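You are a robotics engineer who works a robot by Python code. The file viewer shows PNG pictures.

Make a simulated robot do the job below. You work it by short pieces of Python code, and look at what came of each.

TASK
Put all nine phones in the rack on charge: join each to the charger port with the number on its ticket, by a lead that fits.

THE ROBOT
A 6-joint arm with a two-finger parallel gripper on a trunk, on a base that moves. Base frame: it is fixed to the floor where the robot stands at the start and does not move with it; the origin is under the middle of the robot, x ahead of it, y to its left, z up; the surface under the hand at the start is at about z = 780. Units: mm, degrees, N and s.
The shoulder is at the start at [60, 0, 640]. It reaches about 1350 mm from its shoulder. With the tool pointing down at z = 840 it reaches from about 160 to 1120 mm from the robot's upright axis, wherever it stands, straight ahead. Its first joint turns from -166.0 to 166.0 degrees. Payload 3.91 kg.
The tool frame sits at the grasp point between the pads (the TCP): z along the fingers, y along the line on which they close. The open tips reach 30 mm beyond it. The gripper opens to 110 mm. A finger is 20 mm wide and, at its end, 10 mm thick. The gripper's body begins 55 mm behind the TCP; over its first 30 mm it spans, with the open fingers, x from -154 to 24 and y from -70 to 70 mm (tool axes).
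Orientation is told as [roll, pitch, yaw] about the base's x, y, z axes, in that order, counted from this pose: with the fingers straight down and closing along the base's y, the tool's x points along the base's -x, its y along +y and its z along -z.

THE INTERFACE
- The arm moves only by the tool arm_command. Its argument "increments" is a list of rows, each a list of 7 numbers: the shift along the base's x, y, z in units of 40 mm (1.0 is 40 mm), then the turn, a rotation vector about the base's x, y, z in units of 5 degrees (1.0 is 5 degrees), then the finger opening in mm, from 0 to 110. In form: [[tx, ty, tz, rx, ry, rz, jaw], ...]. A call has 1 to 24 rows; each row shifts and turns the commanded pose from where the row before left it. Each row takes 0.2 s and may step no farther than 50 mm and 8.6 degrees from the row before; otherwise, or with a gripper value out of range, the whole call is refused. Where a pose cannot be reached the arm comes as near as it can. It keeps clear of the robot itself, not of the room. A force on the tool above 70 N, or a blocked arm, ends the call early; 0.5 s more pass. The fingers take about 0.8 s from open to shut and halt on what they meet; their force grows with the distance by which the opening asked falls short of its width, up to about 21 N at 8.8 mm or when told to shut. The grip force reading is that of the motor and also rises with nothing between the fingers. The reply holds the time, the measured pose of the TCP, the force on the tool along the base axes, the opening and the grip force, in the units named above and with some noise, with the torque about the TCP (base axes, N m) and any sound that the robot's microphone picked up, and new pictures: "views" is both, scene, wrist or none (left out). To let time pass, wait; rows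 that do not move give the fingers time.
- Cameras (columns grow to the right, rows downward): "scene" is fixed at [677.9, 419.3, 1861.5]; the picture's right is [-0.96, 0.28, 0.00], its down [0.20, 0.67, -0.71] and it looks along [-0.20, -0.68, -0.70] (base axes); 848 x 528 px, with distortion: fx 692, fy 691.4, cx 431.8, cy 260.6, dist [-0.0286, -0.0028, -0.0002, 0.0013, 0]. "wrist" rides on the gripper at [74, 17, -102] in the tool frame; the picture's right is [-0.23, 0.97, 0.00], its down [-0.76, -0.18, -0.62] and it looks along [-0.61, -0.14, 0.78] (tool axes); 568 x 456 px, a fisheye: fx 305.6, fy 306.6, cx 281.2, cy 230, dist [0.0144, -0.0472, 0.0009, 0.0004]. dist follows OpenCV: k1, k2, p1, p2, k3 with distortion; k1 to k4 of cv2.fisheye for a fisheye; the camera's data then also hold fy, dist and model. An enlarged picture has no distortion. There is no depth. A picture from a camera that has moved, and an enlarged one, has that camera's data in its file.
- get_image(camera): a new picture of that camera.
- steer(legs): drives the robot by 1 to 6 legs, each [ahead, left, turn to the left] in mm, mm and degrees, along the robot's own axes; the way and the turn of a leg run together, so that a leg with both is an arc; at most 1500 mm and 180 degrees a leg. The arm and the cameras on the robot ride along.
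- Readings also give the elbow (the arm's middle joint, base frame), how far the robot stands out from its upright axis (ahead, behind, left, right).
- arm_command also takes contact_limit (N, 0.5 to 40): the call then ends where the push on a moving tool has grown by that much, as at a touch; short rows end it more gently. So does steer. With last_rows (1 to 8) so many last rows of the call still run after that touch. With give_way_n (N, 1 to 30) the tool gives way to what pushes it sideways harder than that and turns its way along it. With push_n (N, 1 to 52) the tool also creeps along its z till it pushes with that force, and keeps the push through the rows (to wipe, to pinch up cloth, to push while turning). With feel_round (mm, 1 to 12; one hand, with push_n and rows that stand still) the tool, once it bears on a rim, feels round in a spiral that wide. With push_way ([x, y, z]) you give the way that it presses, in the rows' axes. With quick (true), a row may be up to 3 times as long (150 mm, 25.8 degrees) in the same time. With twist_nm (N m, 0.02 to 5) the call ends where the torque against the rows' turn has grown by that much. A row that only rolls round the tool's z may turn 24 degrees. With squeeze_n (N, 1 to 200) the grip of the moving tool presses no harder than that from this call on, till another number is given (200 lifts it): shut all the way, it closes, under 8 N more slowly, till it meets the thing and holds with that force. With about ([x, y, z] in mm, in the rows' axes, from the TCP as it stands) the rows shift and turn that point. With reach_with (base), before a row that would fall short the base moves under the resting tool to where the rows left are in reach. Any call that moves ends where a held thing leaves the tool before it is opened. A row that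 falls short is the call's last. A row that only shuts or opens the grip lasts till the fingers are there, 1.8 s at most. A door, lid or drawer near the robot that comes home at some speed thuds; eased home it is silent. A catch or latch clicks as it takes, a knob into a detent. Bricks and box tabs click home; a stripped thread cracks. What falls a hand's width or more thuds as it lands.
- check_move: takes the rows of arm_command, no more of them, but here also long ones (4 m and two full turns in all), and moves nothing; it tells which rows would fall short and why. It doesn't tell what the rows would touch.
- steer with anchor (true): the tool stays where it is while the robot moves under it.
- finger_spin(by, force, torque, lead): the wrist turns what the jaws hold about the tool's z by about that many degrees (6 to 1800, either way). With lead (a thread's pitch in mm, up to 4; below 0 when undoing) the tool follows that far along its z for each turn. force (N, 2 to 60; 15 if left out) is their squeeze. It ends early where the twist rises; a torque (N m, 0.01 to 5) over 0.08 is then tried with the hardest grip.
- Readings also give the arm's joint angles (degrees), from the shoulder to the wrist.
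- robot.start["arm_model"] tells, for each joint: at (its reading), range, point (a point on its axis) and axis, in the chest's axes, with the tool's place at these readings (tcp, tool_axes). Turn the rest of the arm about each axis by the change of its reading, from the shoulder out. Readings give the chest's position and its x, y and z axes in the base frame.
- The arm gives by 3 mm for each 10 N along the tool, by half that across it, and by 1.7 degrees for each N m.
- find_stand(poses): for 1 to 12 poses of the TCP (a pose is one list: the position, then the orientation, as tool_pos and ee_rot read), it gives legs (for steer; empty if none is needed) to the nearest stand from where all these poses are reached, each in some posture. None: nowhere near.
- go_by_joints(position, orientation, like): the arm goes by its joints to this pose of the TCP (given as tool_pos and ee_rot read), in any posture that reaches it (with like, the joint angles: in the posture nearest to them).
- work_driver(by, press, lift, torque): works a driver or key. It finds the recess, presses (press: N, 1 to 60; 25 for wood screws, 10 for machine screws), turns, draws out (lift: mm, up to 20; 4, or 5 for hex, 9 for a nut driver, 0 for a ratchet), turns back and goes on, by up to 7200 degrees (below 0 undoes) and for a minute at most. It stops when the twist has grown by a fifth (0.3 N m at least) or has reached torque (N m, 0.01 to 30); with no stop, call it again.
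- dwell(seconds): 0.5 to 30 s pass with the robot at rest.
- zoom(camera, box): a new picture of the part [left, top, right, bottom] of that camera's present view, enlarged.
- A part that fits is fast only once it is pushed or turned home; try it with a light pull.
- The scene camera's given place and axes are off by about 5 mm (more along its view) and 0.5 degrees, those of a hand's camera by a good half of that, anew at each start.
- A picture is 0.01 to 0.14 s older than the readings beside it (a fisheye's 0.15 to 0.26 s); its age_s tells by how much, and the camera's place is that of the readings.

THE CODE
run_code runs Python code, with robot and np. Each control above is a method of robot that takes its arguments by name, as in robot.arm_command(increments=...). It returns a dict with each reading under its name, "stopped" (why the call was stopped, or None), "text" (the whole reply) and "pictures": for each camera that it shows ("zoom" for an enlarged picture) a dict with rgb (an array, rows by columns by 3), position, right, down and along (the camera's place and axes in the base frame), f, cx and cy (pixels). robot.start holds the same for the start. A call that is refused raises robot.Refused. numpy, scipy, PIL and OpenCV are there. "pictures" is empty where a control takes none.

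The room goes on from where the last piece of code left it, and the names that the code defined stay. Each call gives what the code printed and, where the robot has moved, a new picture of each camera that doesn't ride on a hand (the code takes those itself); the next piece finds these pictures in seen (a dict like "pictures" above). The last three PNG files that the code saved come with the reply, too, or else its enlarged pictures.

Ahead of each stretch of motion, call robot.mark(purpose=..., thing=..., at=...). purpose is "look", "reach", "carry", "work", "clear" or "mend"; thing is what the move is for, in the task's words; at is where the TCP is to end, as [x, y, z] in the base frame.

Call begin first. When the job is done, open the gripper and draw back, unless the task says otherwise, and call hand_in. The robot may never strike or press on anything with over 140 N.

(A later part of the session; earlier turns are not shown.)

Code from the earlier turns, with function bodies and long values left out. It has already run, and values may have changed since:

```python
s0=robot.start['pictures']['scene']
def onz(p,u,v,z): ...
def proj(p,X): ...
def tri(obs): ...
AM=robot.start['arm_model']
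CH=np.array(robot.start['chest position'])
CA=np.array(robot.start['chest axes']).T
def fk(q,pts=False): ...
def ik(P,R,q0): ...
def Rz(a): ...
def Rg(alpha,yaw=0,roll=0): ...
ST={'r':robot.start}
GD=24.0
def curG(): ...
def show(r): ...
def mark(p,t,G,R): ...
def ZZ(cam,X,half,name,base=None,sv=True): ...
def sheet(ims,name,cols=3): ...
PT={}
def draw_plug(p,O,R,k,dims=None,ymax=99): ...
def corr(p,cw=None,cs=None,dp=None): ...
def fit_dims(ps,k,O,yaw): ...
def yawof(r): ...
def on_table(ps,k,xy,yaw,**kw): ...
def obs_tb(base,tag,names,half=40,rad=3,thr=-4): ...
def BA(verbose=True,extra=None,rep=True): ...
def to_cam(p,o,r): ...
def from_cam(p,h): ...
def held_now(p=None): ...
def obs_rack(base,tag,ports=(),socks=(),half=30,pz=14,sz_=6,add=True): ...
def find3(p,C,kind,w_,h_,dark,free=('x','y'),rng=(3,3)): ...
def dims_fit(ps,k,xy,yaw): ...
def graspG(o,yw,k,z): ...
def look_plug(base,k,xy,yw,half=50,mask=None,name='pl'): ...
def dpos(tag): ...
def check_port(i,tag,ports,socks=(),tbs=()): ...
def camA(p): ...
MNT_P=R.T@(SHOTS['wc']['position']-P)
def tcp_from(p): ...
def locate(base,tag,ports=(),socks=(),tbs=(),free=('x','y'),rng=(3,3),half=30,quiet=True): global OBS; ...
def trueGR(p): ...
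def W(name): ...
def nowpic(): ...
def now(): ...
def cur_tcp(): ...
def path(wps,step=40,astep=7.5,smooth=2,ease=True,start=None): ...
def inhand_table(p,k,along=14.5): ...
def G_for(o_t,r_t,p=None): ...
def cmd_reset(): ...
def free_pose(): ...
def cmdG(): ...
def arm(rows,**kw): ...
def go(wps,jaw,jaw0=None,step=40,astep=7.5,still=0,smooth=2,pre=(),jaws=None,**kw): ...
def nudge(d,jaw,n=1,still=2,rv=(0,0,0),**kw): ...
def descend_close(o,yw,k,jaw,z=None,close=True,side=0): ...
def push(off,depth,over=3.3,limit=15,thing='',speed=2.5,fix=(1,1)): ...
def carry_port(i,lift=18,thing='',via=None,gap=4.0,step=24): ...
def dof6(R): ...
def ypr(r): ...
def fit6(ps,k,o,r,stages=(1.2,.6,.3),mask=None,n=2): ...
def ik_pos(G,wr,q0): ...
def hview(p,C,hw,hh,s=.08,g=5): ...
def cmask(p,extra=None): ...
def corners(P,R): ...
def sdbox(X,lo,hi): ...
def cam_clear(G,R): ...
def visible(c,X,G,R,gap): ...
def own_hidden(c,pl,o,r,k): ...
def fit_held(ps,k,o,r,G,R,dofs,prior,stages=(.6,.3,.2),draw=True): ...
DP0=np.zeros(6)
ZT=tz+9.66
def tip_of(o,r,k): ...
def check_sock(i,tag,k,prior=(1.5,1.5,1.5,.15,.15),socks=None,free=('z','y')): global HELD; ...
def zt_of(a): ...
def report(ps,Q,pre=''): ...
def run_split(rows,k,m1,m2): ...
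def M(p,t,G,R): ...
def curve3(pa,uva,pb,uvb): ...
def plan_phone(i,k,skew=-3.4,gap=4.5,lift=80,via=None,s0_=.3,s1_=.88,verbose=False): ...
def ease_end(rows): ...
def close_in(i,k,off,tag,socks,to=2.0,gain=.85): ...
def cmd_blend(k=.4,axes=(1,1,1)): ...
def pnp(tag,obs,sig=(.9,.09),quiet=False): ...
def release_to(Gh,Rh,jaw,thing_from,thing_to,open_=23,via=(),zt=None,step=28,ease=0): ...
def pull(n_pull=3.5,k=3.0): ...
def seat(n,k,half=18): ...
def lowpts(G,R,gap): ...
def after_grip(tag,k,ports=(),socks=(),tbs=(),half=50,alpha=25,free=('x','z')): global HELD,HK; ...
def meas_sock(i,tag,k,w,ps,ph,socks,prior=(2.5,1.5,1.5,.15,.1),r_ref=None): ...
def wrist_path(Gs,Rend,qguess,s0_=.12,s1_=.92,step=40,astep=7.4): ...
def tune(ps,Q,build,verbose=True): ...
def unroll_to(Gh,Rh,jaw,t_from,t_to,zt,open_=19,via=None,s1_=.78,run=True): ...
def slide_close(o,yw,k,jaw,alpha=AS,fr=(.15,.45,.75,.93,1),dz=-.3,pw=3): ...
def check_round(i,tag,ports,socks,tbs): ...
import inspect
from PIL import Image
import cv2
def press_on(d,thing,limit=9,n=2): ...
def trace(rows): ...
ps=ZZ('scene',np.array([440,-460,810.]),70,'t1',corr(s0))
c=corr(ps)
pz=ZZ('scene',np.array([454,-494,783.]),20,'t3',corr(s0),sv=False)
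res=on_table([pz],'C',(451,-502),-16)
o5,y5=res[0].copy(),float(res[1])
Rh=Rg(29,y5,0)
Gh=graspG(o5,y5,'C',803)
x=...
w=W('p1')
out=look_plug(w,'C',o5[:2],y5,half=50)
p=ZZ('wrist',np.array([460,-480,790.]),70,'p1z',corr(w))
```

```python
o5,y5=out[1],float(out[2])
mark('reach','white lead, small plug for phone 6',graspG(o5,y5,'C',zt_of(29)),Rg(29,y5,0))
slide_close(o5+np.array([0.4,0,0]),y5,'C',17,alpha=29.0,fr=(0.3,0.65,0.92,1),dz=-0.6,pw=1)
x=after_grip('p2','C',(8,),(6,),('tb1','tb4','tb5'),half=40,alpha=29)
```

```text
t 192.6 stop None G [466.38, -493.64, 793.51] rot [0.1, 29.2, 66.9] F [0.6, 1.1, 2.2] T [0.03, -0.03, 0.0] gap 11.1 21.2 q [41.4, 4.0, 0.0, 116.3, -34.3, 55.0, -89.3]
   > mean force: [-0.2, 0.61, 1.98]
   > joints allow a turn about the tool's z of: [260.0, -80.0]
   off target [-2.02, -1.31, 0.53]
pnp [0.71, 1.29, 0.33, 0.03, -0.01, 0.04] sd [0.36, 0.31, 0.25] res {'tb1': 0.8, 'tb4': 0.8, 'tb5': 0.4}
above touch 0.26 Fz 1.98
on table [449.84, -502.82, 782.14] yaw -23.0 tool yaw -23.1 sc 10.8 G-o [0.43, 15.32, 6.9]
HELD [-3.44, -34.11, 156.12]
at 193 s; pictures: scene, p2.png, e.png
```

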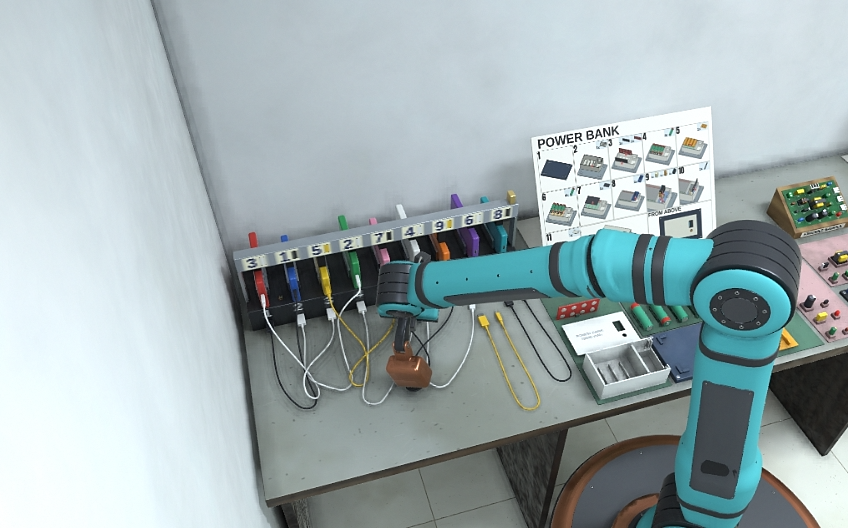

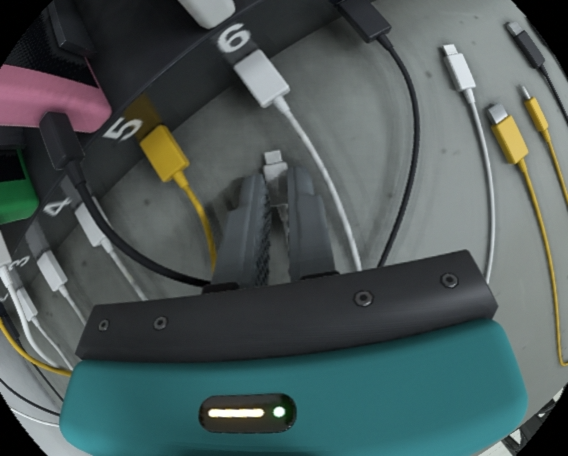

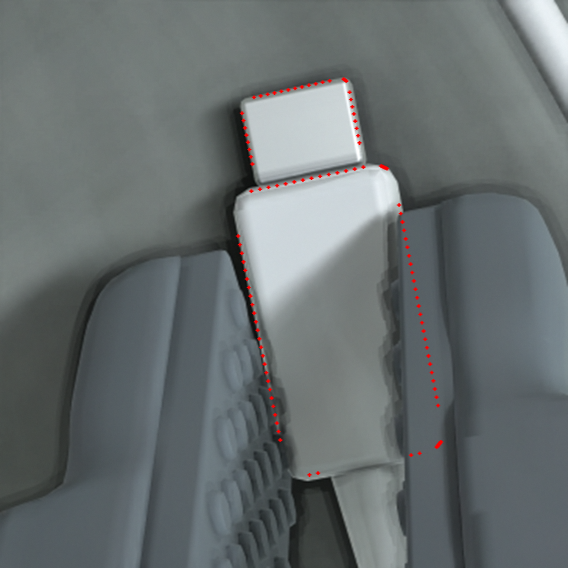

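```python
rows,Gt,Rt,ok=plan_phone(6,'C',skew=-3.2,gap=4.5,lift=80)
print(ok,Gt,len(rows))
for G,R in trace(rows): print(np.round(G), np.round(R[:,2],2), cam_clear(G,R))
```

```text
rows 17 low [803, 825, 832, 836, 838, 836, 834, 832, 830, 828, 826, 824, 823, 823, 822, 820, 819] cam [68, 87, 97, 104, 110, 113, 106, 99, 92, 84, 78, 71, 66, 56, 43, 24, 15] seated {'phones': 3.8, 'base': 8.4, 'stand': 97.3} q [ 67.46  -2.72   0.   138.04 -44.73 -55.   -60.4 ]
every row is in reach
True [ 424.1  -525.29  874.42] 17
[ 457. -490.  803.] [-0.18 -0.46 -0.87] {'phones': 67.5, 'base': 128.0, 'stand': 263.2}
[ 455. -491.  828.] [-0.15 -0.48 -0.86] {'phones': 86.9, 'base': 151.7, 'stand': 256.7}
[ 455. -492.  838.] [-0.06 -0.53 -0.85] {'phones': 96.8, 'base': 160.5, 'stand': 241.4}
[ 455. -492.  845.] [ 0.03 -0.57 -0.82] {'phones': 103.7, 'base': 162.2, 'stand': 224.9}
[ 454. -492.  850.] [ 0.13 -0.61 -0.78] {'phones': 109.9, 'base': 161.4, 'stand': 208.9}
[ 454. -493.  855.] [ 0.22 -0.63 -0.74] {'phones': 113.1, 'base': 158.4, 'stand': 193.7}
[ 453. -493.  860.] [ 0.31 -0.66 -0.69] {'phones': 106.2, 'base': 153.4, 'stand': 179.2}
[ 452. -493.  864.] [ 0.4  -0.67 -0.63] {'phones': 98.9, 'base': 146.1, 'stand': 165.1}
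[ 450. -493.  867.] [ 0.48 -0.68 -0.56] {'phones': 91.8, 'base': 136.8, 'stand': 151.5}
[ 445. -494.  870.] [ 0.57 -0.67 -0.47] {'phones': 84.3, 'base': 123.7, 'stand': 136.4}
[ 441. -494.  872.] [ 0.64 -0.66 -0.39] {'phones': 77.6, 'base': 111.1, 'stand': 124.5}
[ 435. -494.  873.] [ 0.7  -0.65 -0.31] {'phones': 70.9, 'base': 97.9, 'stand': 114.0}
[ 430. -495.  875.] [ 0.75 -0.62 -0.23] {'phones': 65.6, 'base': 84.1, 'stand': 105.6}
[ 426. -497.  876.] [ 0.79 -0.59 -0.14] {'phones': 55.7, 'base': 68.9, 'stand': 100.1}
[ 423. -502.  876.] [ 0.83 -0.56 -0.06] {'phones': 43.2, 'base': 50.2, 'stand': 96.4}
[ 424. -515.  875.] [ 0.85 -0.53 -0.  ] {'phones': 24.0, 'base': 28.2, 'stand': 96.9}
[ 424. -525.  874.] [ 0.85 -0.53 -0.  ] {'phones': 15.0, 'base': 19.4, 'stand': 97.4}
at 193 s; pictures: scene
```

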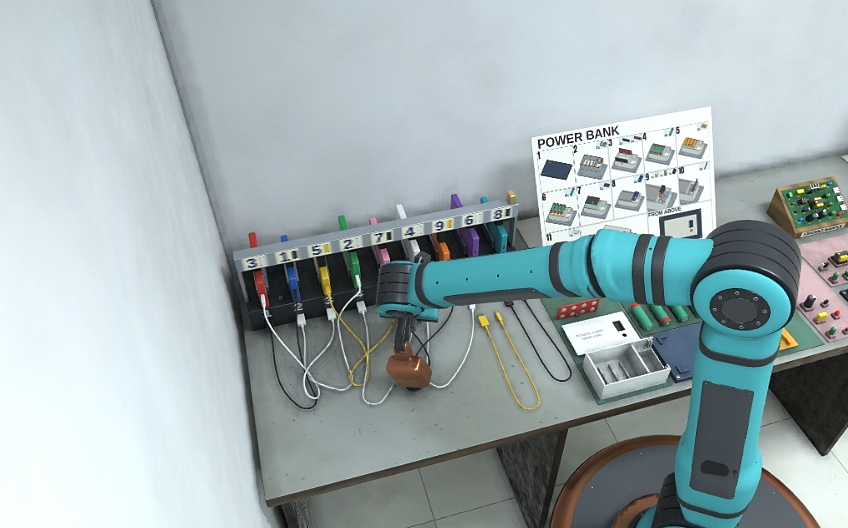

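```python
mark('carry','white lead, small plug to phone 6',Gt,Rt)
r=arm(ease_end(rows)+[[0]*7]*4); show(r)
w,ps,ph=check_sock(6,'p3','C')
off,o,r_=meas_sock(6,'p3','C',w,ps,ph,(6,7,8))
```

```text
t 197.1 stop None G [420.82, -524.51, 885.54] rot [-89.8, 0.0, 57.8] F [0.6, 0.2, 0.4] T [-0.01, -0.02, 0.0] gap 11.1 20.9 q [67.3, -2.6, 0.0, 138.0, -44.6, -54.9, -60.5]
   > mean force: [0.4, 0.07, -0.02]
   > joints allow a turn about the tool's z of: [230.0, -110.0]
pnp [-1.18, -0.02, -0.85, -0.02, -0.1, 0.02] sd [0.19, 0.22, 0.17] res {'sock6': 1.1, 'sock7': 1.9, 'sock8': 0.3}
pred tip [-1.37, 4.93, 0.02]
cands [(15.3, -0.27), (15.2, -0.28), (12.7, 3.0), (12.7, 3.03)]
tip off [-1.64, 4.85, -0.13] skew z,x,roll [-3.14 -0.01  0.05] [0.0, -0.13, -0.12, -0.01, -0.02] 15.3
at 197 s; pictures: scene, p3.png, d.png
```

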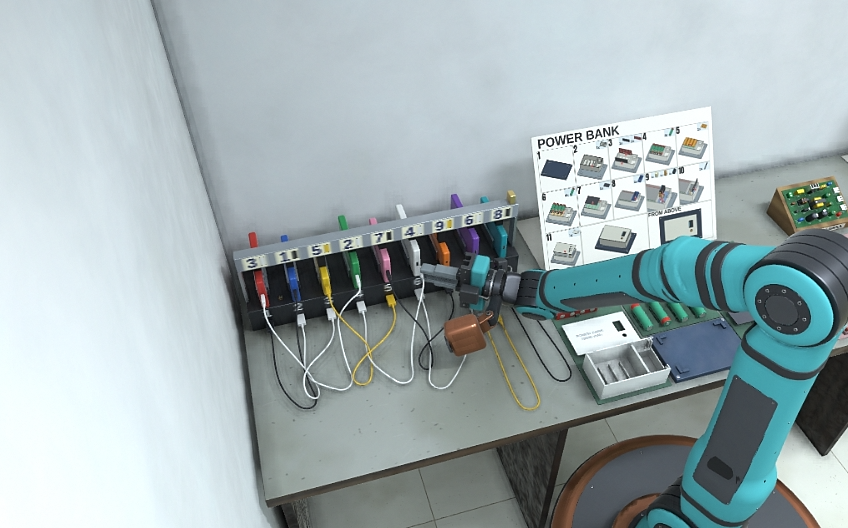

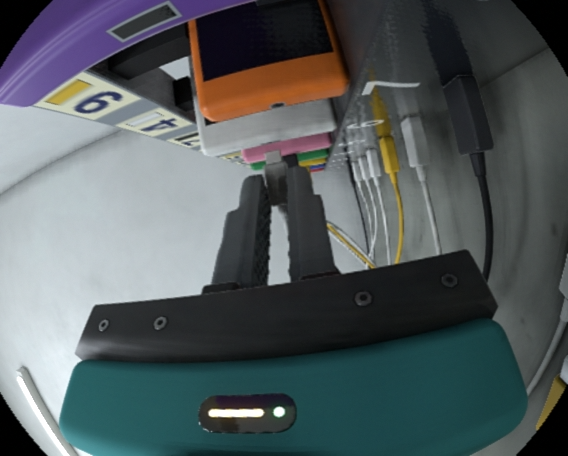

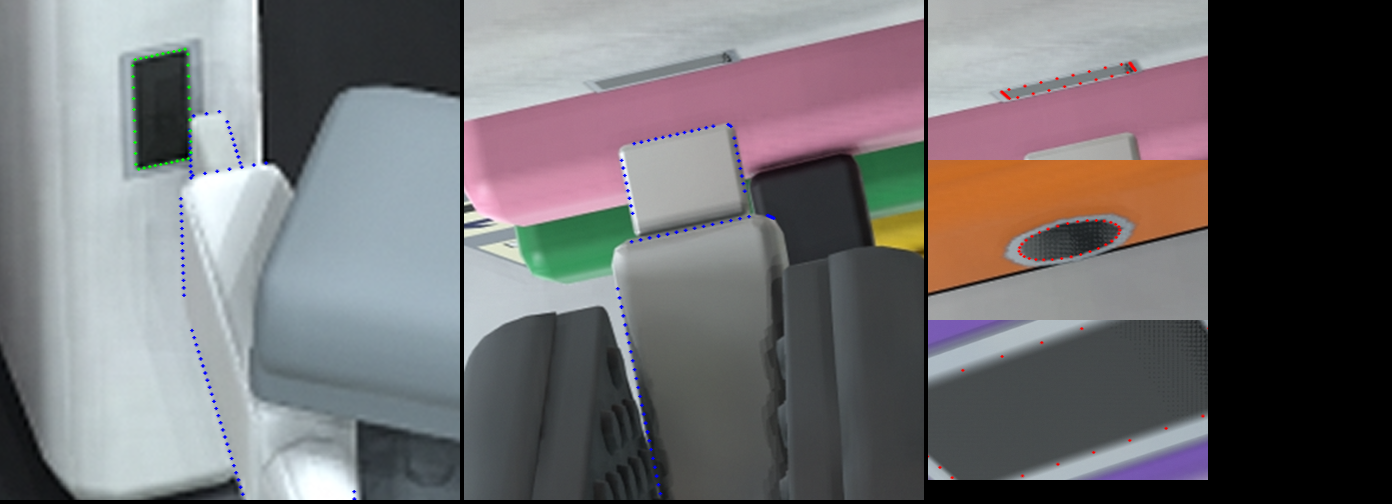

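```python
HELD=to_cam(ph,o,r_)
x=close_in(6,'C',off,'p4',(6,7,8),to=1.8,gain=.85)
```

```text
t 198.2 stop None G [422.52, -527.71, 887.94] rot [-89.8, 0.0, 57.8] F [1.2, -0.1, -1.2] T [-0.03, -0.01, 0.0] gap 11.1 21.4 q [67.2, -2.4, 0.0, 137.6, -44.6, -54.7, -60.3]
   > mean force: [0.02, 0.31, -0.15]
   > joints allow a turn about the tool's z of: [230.0, -110.0]
   moved [2.87, -3.3, 2.15]
pnp [-0.91, -0.11, -1.24, -0.02, -0.09, 0.05] sd [0.19, 0.21, 0.16] res {'sock6': 1.0, 'sock7': 1.7, 'sock8': 0.3}
pred tip [0.28, 1.57, 1.03]
cands [(16.2, -0.22), (16.1, -0.23), (16.0, -0.24), (12.9, 2.88)]
tip off [0.05, 1.59, 1.04] skew z,x,roll [-3.35 -0.08  0.04] [-0.0, -0.02, 0.02, -0.04, -0.04] 16.2
at 198 s; pictures: scene, p4.png, d.png
```

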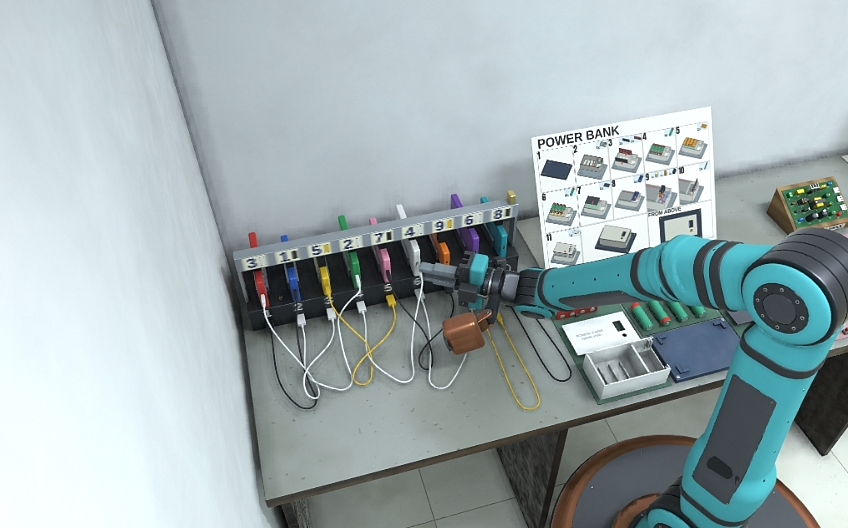

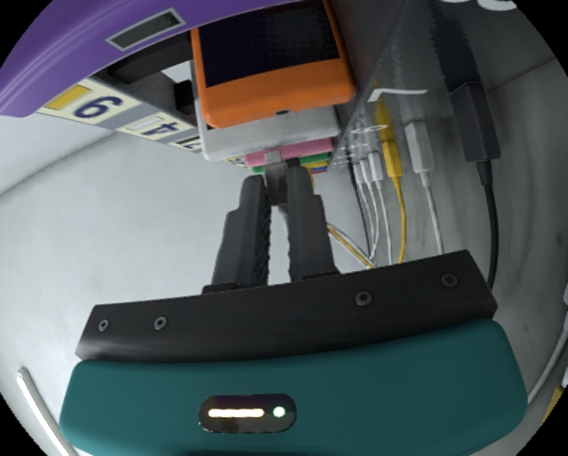

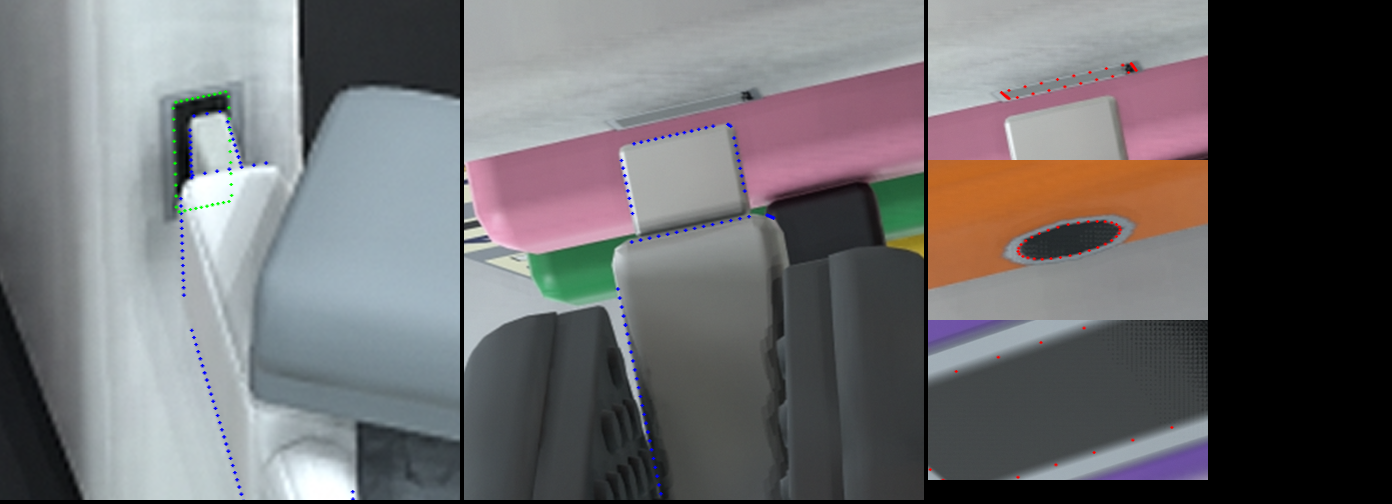

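```python
push(np.array([0.05,1.6,0.9]),6.7,over=3.3,limit=14,thing='white lead, small plug into phone 6')
```

```text
t 200.2 stop None G [422.71, -536.51, 887.4] rot [-89.7, -0.1, 58.2] F [-0.4, 9.3, -1.9] T [0.0, 0.03, 0.27] gap 11.1 21.1 q [67.9, -1.5, 0.0, 136.7, -45.9, -55.2, -59.5]
   > mean force: [-0.91, 9.59, -1.26]
   > joints allow a turn about the tool's z of: [230.0, -110.0]
   > heard: snap
   went [1.22, -9.45, 1.0] needed 8.3
at 200 s; pictures: scene
```

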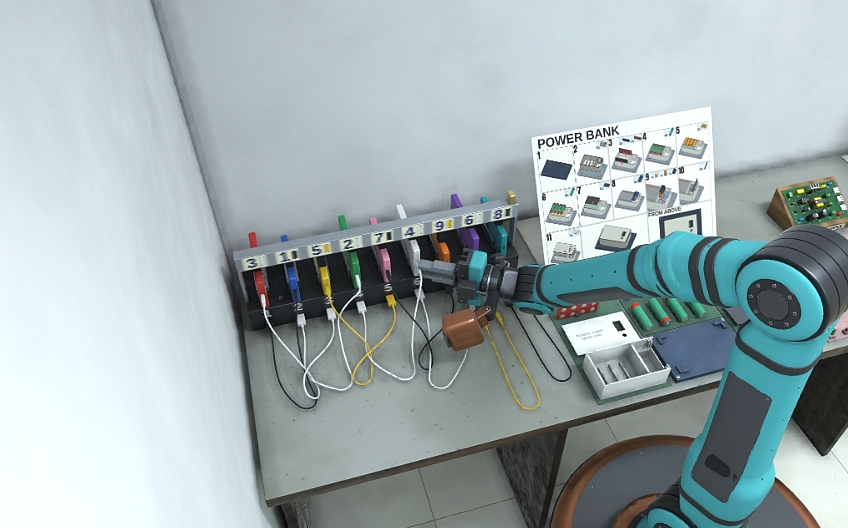

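```python
pull(2.5,2.8)
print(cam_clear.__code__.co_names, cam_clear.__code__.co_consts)
G,R=now()
for dx in (0,-62,-124,-186):
    print(dx, cam_clear(G+np.array([dx,0,0]),R), np.round(G+[dx,0,0]))
ps=ZZ('scene',np.array([170,-520,830.]),130,'t1',corr(s0)); ps['tag']='t1'
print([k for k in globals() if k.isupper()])
```

```text
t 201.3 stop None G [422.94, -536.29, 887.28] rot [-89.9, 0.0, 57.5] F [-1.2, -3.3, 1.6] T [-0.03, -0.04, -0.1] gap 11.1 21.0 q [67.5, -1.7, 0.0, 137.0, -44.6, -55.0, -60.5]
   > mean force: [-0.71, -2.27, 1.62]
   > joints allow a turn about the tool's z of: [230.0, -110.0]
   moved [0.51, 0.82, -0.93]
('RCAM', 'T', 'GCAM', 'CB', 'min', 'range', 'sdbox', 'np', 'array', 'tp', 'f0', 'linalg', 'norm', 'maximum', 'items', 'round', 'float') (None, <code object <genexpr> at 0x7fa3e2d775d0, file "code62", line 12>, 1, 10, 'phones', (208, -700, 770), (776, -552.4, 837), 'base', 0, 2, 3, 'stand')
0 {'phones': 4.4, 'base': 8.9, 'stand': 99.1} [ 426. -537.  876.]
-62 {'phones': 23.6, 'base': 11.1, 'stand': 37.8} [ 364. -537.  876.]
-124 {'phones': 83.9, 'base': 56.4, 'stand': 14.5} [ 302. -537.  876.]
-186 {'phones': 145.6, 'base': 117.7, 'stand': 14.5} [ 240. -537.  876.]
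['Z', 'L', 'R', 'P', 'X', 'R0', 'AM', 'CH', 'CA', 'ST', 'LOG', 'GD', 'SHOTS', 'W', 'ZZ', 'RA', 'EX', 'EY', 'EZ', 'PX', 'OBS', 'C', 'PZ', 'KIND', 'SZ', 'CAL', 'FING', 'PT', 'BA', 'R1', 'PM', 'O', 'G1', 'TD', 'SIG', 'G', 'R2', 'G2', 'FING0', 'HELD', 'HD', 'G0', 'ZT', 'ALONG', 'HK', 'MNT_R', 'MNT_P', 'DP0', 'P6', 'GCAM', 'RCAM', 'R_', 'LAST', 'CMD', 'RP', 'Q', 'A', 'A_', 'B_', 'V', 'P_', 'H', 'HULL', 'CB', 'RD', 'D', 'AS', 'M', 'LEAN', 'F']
at 201 s; pictures: scene, t1.png
```

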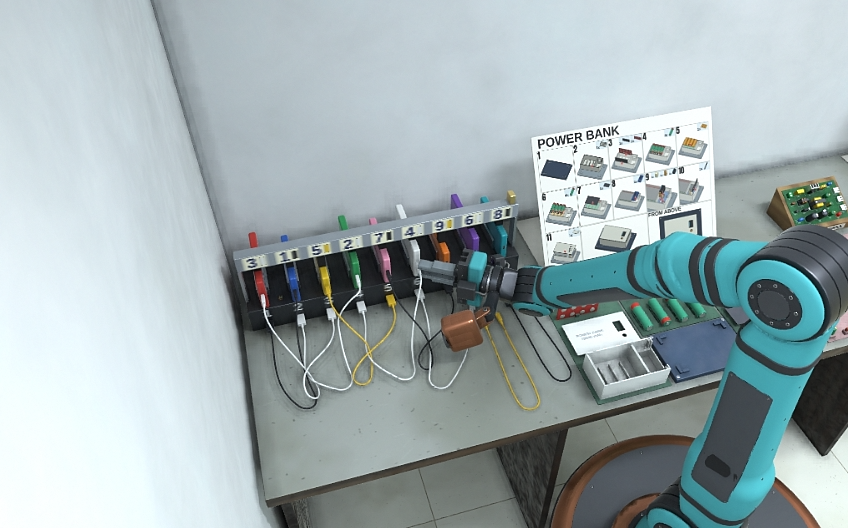

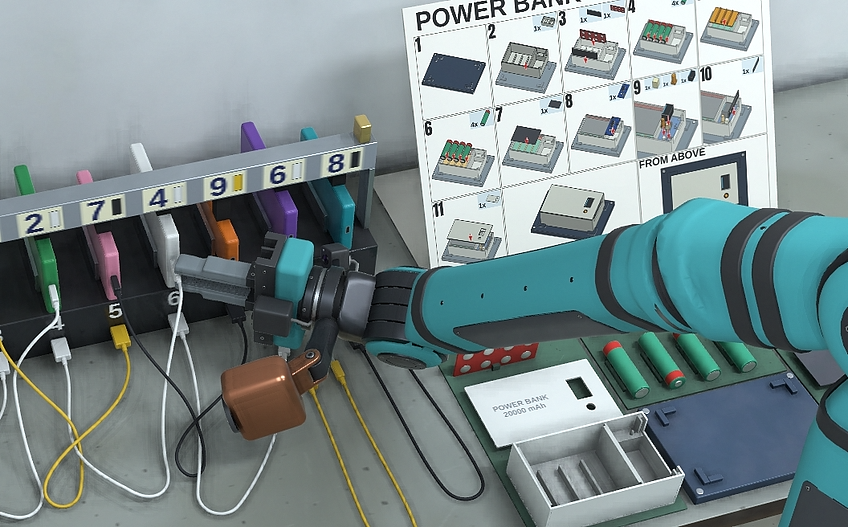

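```python
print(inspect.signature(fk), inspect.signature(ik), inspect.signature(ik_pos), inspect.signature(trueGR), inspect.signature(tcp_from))
print(AM)
print(ST.keys()); 
r=ST['r']; print([k for k in r.keys()])
print(r.get('elbow'), r.get('joints'), r.get('tool_pos'))
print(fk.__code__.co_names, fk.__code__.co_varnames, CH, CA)
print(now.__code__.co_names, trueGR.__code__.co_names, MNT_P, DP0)
```

```text
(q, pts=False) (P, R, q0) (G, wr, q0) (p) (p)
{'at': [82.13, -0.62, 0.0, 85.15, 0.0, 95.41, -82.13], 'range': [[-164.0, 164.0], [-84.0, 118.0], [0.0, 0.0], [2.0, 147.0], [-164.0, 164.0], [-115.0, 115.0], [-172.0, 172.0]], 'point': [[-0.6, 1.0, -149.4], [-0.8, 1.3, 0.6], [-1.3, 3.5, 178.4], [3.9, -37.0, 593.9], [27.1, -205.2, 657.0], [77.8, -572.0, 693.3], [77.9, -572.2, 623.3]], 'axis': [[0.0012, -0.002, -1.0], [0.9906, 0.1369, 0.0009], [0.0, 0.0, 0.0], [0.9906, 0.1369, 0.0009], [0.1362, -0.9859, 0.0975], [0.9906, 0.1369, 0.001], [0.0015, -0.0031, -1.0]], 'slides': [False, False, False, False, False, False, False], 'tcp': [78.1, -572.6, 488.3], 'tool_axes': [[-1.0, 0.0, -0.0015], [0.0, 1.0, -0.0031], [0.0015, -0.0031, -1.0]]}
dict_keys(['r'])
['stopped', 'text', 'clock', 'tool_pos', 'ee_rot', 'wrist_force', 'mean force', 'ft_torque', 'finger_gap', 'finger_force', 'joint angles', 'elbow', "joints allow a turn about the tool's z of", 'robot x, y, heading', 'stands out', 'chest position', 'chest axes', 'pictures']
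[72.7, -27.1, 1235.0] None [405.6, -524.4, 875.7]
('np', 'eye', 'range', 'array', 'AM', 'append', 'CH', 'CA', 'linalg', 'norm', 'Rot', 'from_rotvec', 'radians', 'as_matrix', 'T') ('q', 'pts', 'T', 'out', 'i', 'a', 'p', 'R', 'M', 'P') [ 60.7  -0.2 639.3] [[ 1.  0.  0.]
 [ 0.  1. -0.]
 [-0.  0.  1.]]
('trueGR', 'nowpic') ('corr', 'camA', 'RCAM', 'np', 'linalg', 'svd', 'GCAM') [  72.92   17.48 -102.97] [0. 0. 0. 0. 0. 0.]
at 201 s; pictures: none, as the robot has not moved
```

```python
q=np.array(r['joint angles']); print(q)
res=fk(q,pts=True); print(res)
```

```text
[ 67.5  -1.7   0.  137.  -44.6 -55.  -60.5]
(array([ 403.85, -521.2 ,  877.88]), array([[-0.54,  0.  ,  0.84],
       [-0.84, -0.  , -0.54],
       [ 0.  , -1.  ,  0.  ]]), [(array([ 59.92,   1.1 , 489.9 ]), array([ 0.,  0., -1.])), (array([ 59.9 ,   1.09, 639.9 ]), array([ 0.92,  0.38, -0.  ])), (array([ 57.88,   5.9 , 817.64]), array([0., 0., 0.])), (array([  70.83,  -25.41, 1233.77]), array([ 0.92,  0.38, -0.  ])), (array([ 130.56, -169.59, 1141.82]), array([ 0.27, -0.65, -0.71])), (array([ 230.75, -411.37,  877.36]), array([ 0.47,  0.73, -0.49])), (array([ 289.85, -448.88,  877.53]), array([ 0.84, -0.54,  0.  ]))])
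at 201 s; pictures: none, as the robot has not moved
```

```python
P_,R_,J=res
Wc,ax=J[5][0]+(np.array(r['tool_pos'])-P_),J[5][1]
pz=ZZ('scene',Wc,50,'t4',corr(s0),sv=False); pz['tag']='t4'; c=corr(pz)
im=pz['rgb'].copy()
def circ(im,c,C,ax,rad,col):
    u=np.cross(ax,[0,0,1.]); u/=np.linalg.norm(u); v=np.cross(ax,u)
    for t in np.linspace(0,2*np.pi,60):
        x=np.ravel(proj(c,C+rad*(np.cos(t)*u+np.sin(t)*v))); cv2.circle(im,(int(x[0]),int(x[1])),2,col,-1)
for d,rad,col in ((0,45,(255,0,0)),(40,45,(255,255,0)),(55,30,(0,255,0)),(-40,45,(255,0,255))):
    circ(im,c,Wc+d*ax,ax,rad,col)
Image.fromarray(im).save('d.png')
```

```text
at 201 s; pictures: d.png
```

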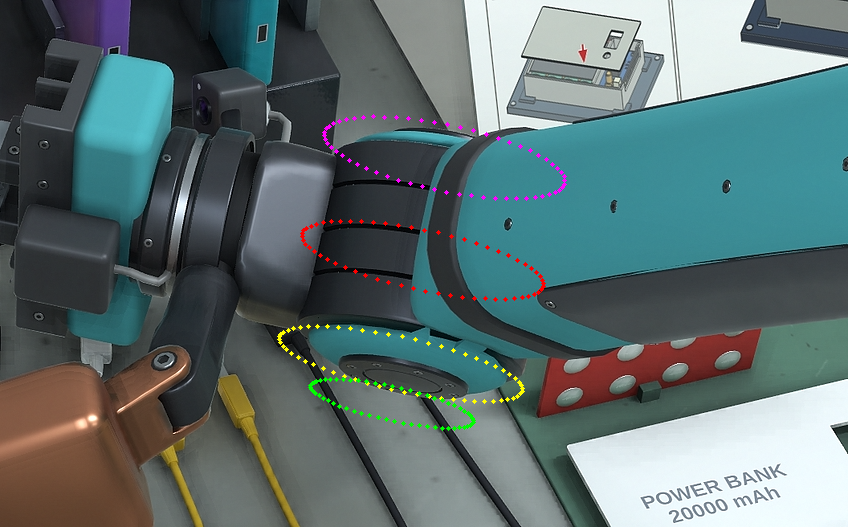

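```python
def wrist_low(G,R):
    Wc=G-229*R[:,2]; return np.round(Wc).astype(int).tolist(), round(float(Wc[2]-54))
o8=np.array([289.,-456.,782.7]); y8=0.
Rh=Rg(25,y8,0); Gh=graspG(o8,y8,'B',803)
_run_split=run_split; _M=M
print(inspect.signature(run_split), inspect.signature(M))
import types
_tune=tune
def tune(ps,Q,build,verbose=True):
    global LASTPS
    LASTPS=ps
    return _tune(ps,Q,build,verbose)
x=unroll_to(Gh,Rh,12,'white lead, small plug in phone 6','yellow lead, round plug for phone 7',ZT,run=False)
for p_,r__ in LASTPS: 
    G_=p_+GD*r__[:,2]; print(np.round(G_), wrist_low(G_,r__))
```

```text
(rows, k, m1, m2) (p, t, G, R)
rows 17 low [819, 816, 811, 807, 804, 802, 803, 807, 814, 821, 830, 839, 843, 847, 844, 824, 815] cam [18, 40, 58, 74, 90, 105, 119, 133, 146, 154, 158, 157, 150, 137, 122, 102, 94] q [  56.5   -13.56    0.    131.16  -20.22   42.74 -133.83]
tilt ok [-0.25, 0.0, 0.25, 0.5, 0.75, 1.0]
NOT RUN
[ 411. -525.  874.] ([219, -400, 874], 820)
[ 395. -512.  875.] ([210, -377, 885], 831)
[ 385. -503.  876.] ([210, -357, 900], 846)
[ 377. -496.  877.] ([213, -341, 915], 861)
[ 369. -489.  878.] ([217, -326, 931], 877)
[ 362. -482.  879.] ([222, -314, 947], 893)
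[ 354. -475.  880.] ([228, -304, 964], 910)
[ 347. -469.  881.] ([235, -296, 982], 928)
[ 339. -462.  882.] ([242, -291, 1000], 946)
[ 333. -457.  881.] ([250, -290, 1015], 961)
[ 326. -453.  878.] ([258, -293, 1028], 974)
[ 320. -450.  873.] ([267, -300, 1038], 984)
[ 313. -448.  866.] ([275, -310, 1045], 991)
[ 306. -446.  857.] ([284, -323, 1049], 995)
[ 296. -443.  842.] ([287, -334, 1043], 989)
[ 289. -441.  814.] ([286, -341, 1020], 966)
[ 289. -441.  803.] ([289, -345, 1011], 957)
at 201 s; pictures: scene
```

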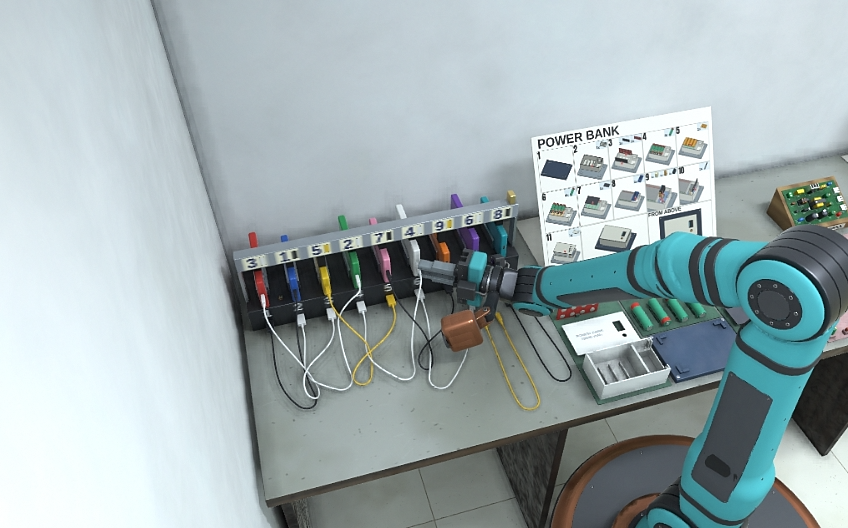

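```python
x=unroll_to(Gh,Rh,12,'white lead, small plug in phone 6','yellow lead, round plug for phone 7',ZT,run=True)
w=W('q1')
ims=locate(w,'q1',(8,9),(7,8,9),('tb4','tb5'),free=('x','z'))
print(now()[0],cmdG())
out=look_plug(w,'B',o8[:2],y8,half=40)
p=out[0]; Image.fromarray(draw_plug(p,out[1],Rz(out[2]),'B')).save('d.png')
```

```text
rows 17 low [819, 816, 811, 807, 804, 802, 803, 807, 814, 821, 830, 839, 843, 847, 844, 824, 815] cam [18, 40, 58, 74, 90, 105, 119, 133, 146, 154, 158, 157, 150, 137, 122, 102, 94] q [  56.5   -13.56    0.    131.16  -20.22   42.74 -133.83]
tilt ok [-0.25, 0.0, 0.25, 0.5, 0.75, 1.0]
t 206.6 stop None G [300.31, -440.38, 808.26] rot [0.1, 25.0, 90.2] F [0.0, 0.3, 0.6] T [0.01, 0.01, -0.01] gap 12.2 0.0 q [56.7, -13.4, 0.0, 131.2, -20.0, 42.6, -134.4]
   > mean force: [0.03, -0.02, -0.02]
   > joints allow a turn about the tool's z of: [300.0, -30.0]
pnp [-0.49, 0.91, -0.16, 0.04, -0.0, -0.02] sd [0.28, 0.26, 0.18] res {'tb4': 1.4, 'tb5': 0.9, 'port8': 0.7, 'sock7': 0.1}
[ 287.9  -441.95  803.25] [ 289.  -441.5  803. ]
plug [288.83, -455.07, 782.69] -0.3 9.6
at 207 s; pictures: scene, q1.png, d.png
```

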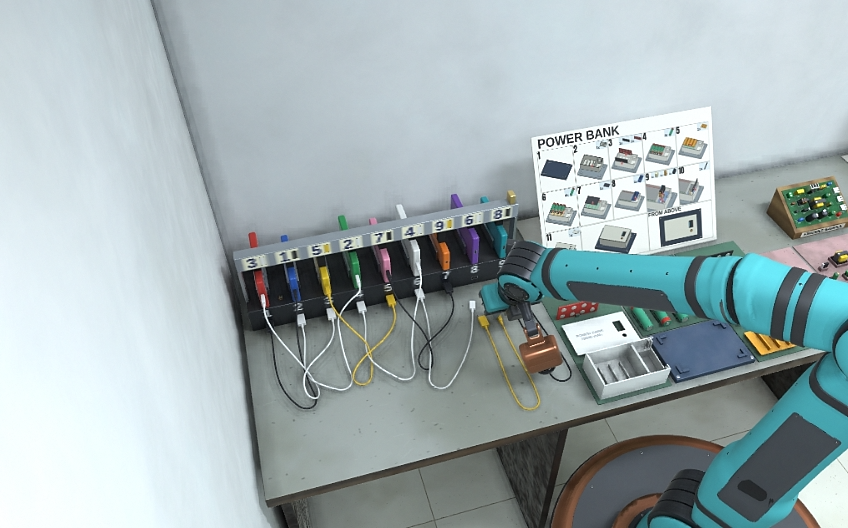

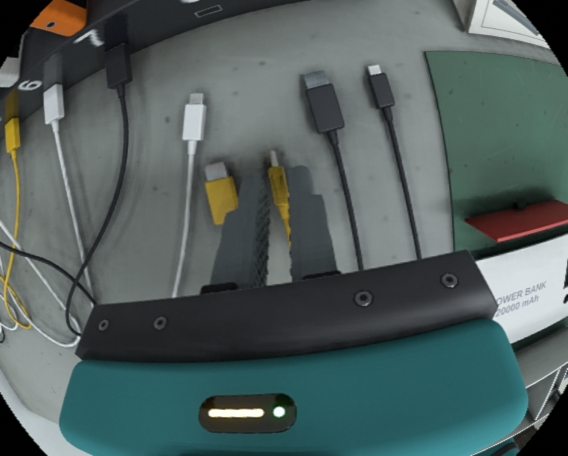

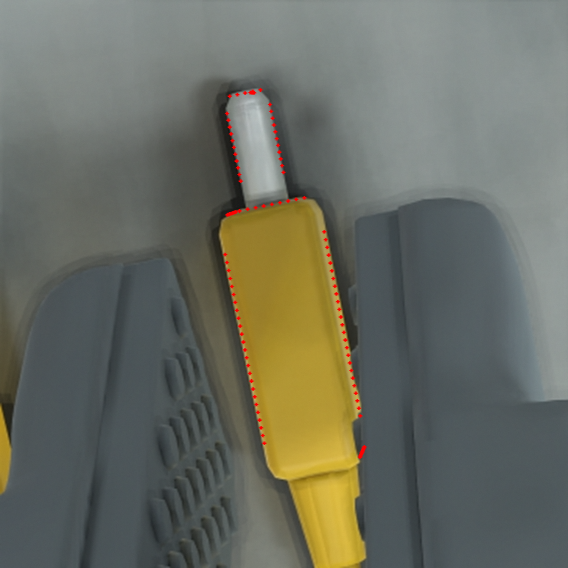

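```python
pb1=ZZ('wrist',np.array([165,-405,805.]),45,'b1',corr(w),sv=False); pb1['tag']='q1'
pb2=ZZ('scene',np.array([130,-405,800.]),40,'b2',corr(s0),sv=False); pb2['tag']='b2'
o8,y8=out[1],float(out[2])
mark('reach','yellow lead, round plug for phone 7',graspG(o8,y8,'B',ZT-.5),Rg(25,y8,0))
slide_close(o8+np.array([0.6,0.2,0]),y8,'B',12,alpha=25.0,fr=(0.3,0.65,0.92,1),dz=-0.5,pw=1)
x=after_grip('q2','B',(8,9),(7,8),('tb4','tb5'),half=40,alpha=25)
sheet([pb1['rgb'],pb2['rgb']],'b.png',2)
```

```text
t 208.6 stop None G [300.29, -441.76, 792.82] rot [0.2, 24.9, 89.7] F [0.6, 0.5, 1.5] T [0.04, -0.06, 0.03] gap 7.1 20.5 q [56.4, -12.6, 0.0, 132.2, -21.0, 41.2, -132.6]
   > mean force: [0.06, 0.18, 1.13]
   > joints allow a turn about the tool's z of: [300.0, -40.0]
   off target [-1.28, -1.54, 0.65]
pnp [0.71, 0.57, -0.14, 0.05, -0.06, -0.03] sd [0.28, 0.24, 0.19] res {'tb4': 1.7, 'tb5': 0.9, 'port8': 0.8, 'sock7': 0.2}
above touch 0.04 Fz 1.13
on table [288.74, -455.37, 782.69] yaw 0.0 tool yaw -0.2 sc 8.7 G-o [0.37, 14.14, 5.87]
HELD [-3.58, -32.97, 154.22]
at 209 s; pictures: scene, q2.png, e.png, b.png
```

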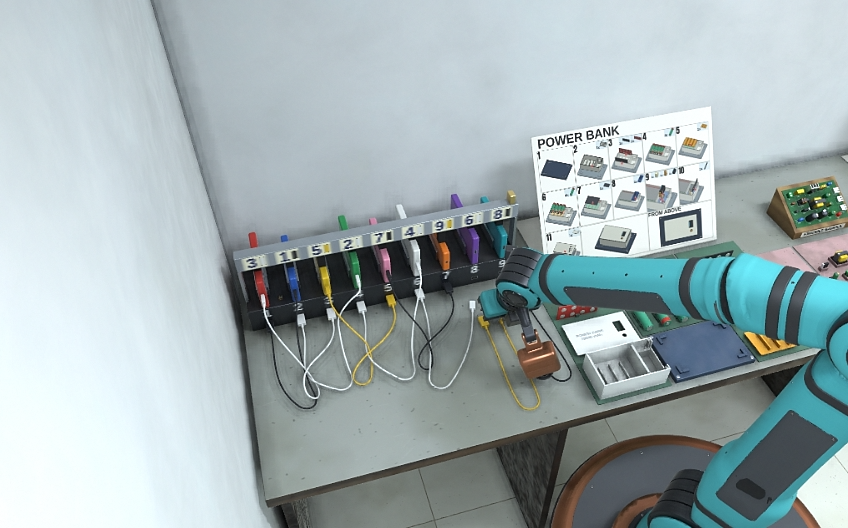

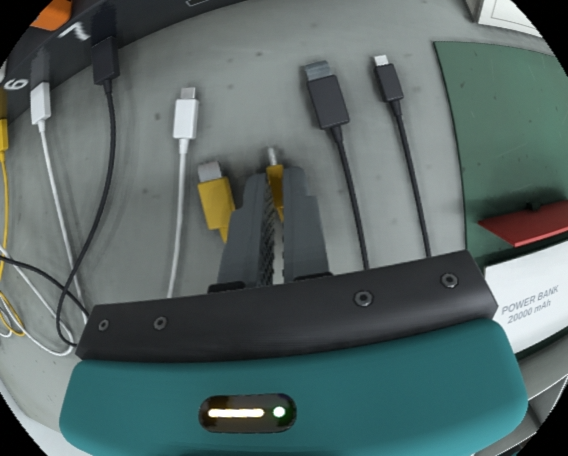

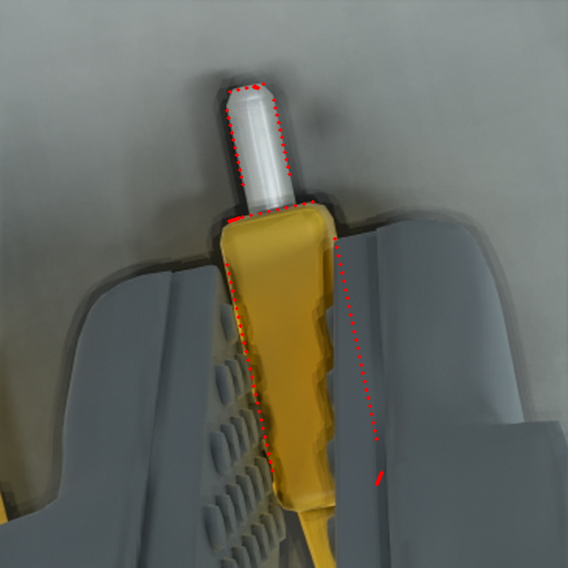

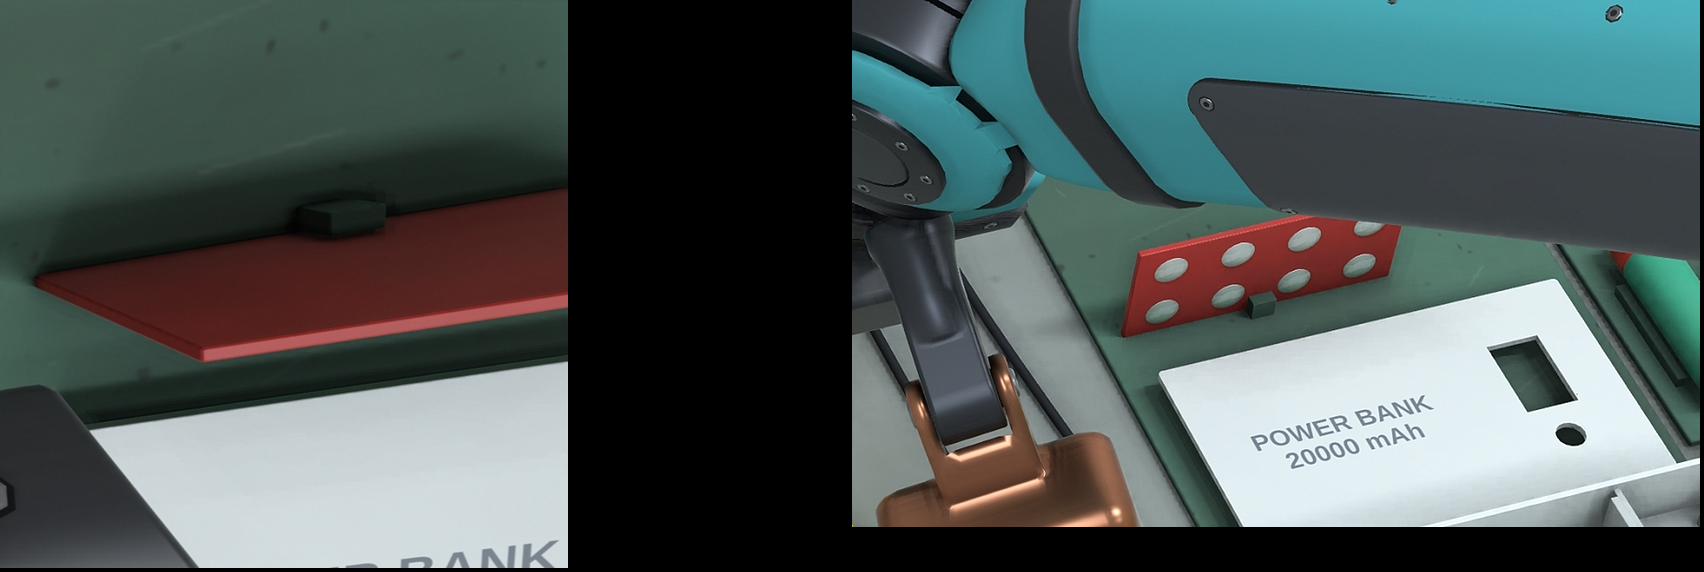

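```python
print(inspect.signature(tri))
try:
    print(tri([corr(pb1),corr(pb2)],[(204,361),(287,252)]), tri([corr(pb1),corr(pb2)],[(36,283),(271,336)]))
except Exception as e:
    print('tri',e)
o_t=PT['sock7']+np.array([0,9+7,0]); Gt,Rt=G_for(o_t,np.eye(3))
print(PT['sock7'],Gt)
G0=cmdG()
mark('carry','yellow lead, round plug to phone 7',Gt,Rt)
r=go([(G0+np.array([2,-2,22.]),Rt),(np.array([325,-470,850.]),Rt),(np.array([362,-500,868.]),Rt),(Gt+np.array([0,6,0.3]),Rt),(Gt,Rt)],0,step=24,still=4)
off,*rest=check_round(7,'q3',(8,9),(6,7,8,9),('tb1','tb4','tb5'))
```

```text
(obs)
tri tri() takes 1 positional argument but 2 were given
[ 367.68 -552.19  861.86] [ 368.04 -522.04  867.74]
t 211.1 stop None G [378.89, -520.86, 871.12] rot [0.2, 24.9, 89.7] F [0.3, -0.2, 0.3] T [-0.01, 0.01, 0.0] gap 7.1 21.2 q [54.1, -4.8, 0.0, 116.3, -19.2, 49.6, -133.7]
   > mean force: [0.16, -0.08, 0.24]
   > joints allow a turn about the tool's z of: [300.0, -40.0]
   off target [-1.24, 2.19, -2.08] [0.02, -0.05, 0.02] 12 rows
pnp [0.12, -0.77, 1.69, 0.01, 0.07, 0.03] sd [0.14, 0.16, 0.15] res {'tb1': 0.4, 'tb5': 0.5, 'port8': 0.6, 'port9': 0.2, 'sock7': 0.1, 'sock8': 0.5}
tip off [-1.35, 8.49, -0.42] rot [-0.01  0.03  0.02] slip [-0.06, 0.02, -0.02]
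at 211 s; pictures: scene, q3.png, d.png
```

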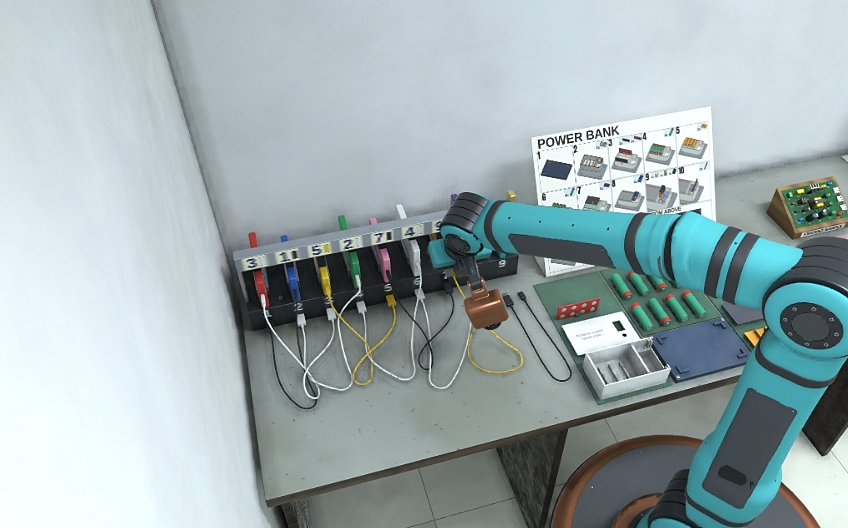

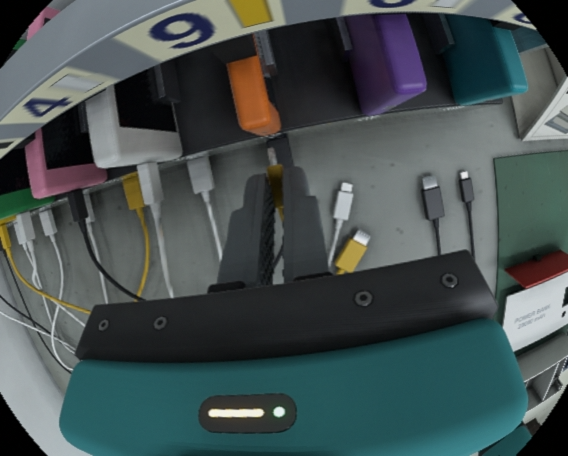

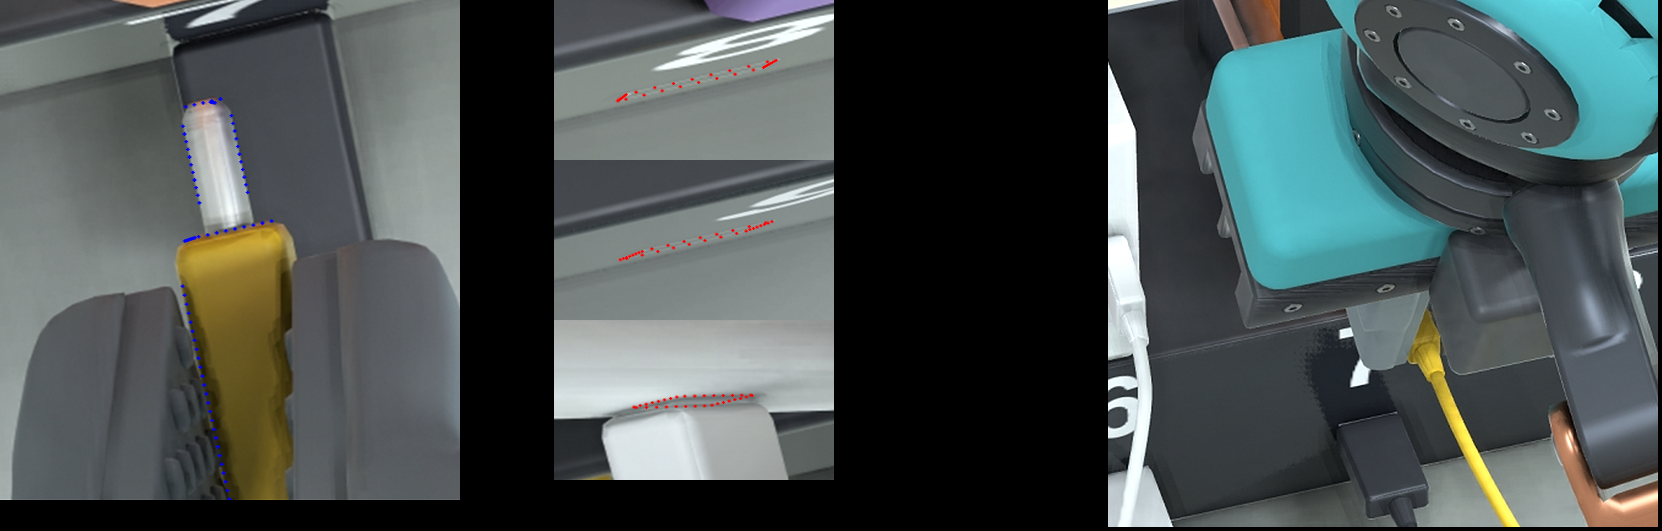

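```python
d=np.array([1.25,-6.0,0.35])
G,R=now(); mark('carry','yellow lead, round plug to phone 7',G+d,R)
r=arm([list(d*0.7/40)+[0,0,0,0],list(d*0.3/40)+[0,0,0,0]]+[[0]*7]*3); show(r)
w8=W('q4')
locate(w8,'q4',(8,9),(7,8,9),('tb1','tb4','tb5'),free=('x','y'))
def pin_view(w8,tag,i):
    p=ZZ('wrist',PT['sock%d'%i]+np.array([0,4,0.]),18,'z',corr(w8),sv=False); p['tag']=tag
    c=corr(p); o,r_=from_cam(p,HELD)
    im=cv2.resize(p['rgb'],None,fx=2,fy=2,interpolation=cv2.INTER_CUBIC).copy()
    for t in np.arange(0,22,1.0):
        u=np.ravel(proj(c,o+r_@np.array([0,-t,0]))); cv2.circle(im,(int(u[0]*2+.5),int(u[1]*2+.5)),2,(255,0,0),-1)
    u=np.ravel(proj(c,PT['sock%d'%i])); cv2.circle(im,(int(u[0]*2+.5),int(u[1]*2+.5)),3,(0,255,0),-1)
    Image.fromarray(im).save('d.png'); off=tip_of(o,r_,'B')-PT['sock%d'%i]; print(off); return off
off=pin_view(w8,'q4',7)
print(tri([(corr(pb1),204,361),(corr(pb2),287,252)]) if True else 0)
```

```text
t 212.2 stop None G [380.19, -528.56, 871.22] rot [0.2, 24.9, 89.7] F [0.2, 0.2, -0.2] T [0.02, -0.01, 0.01] gap 7.1 21.4 q [54.4, -4.2, 0.0, 115.6, -19.1, 49.5, -134.2]
   > mean force: [-0.09, 0.53, -0.27]
   > joints allow a turn about the tool's z of: [300.0, -30.0]
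pnp [4.71, -1.66, 1.48, 0.19, 0.87, 0.17] sd [0.66, 0.46, 1.25] res {'tb1': 2.1, 'tb5': 4.6, 'sock7': 1.1}
[3.06 0.02 0.8 ]
(array([ 180.1 , -402.11,  822.93]), [np.float64(0.2593763215138189), np.float64(0.25937632151373896)])
at 212 s; pictures: scene, q4.png, d.png
```

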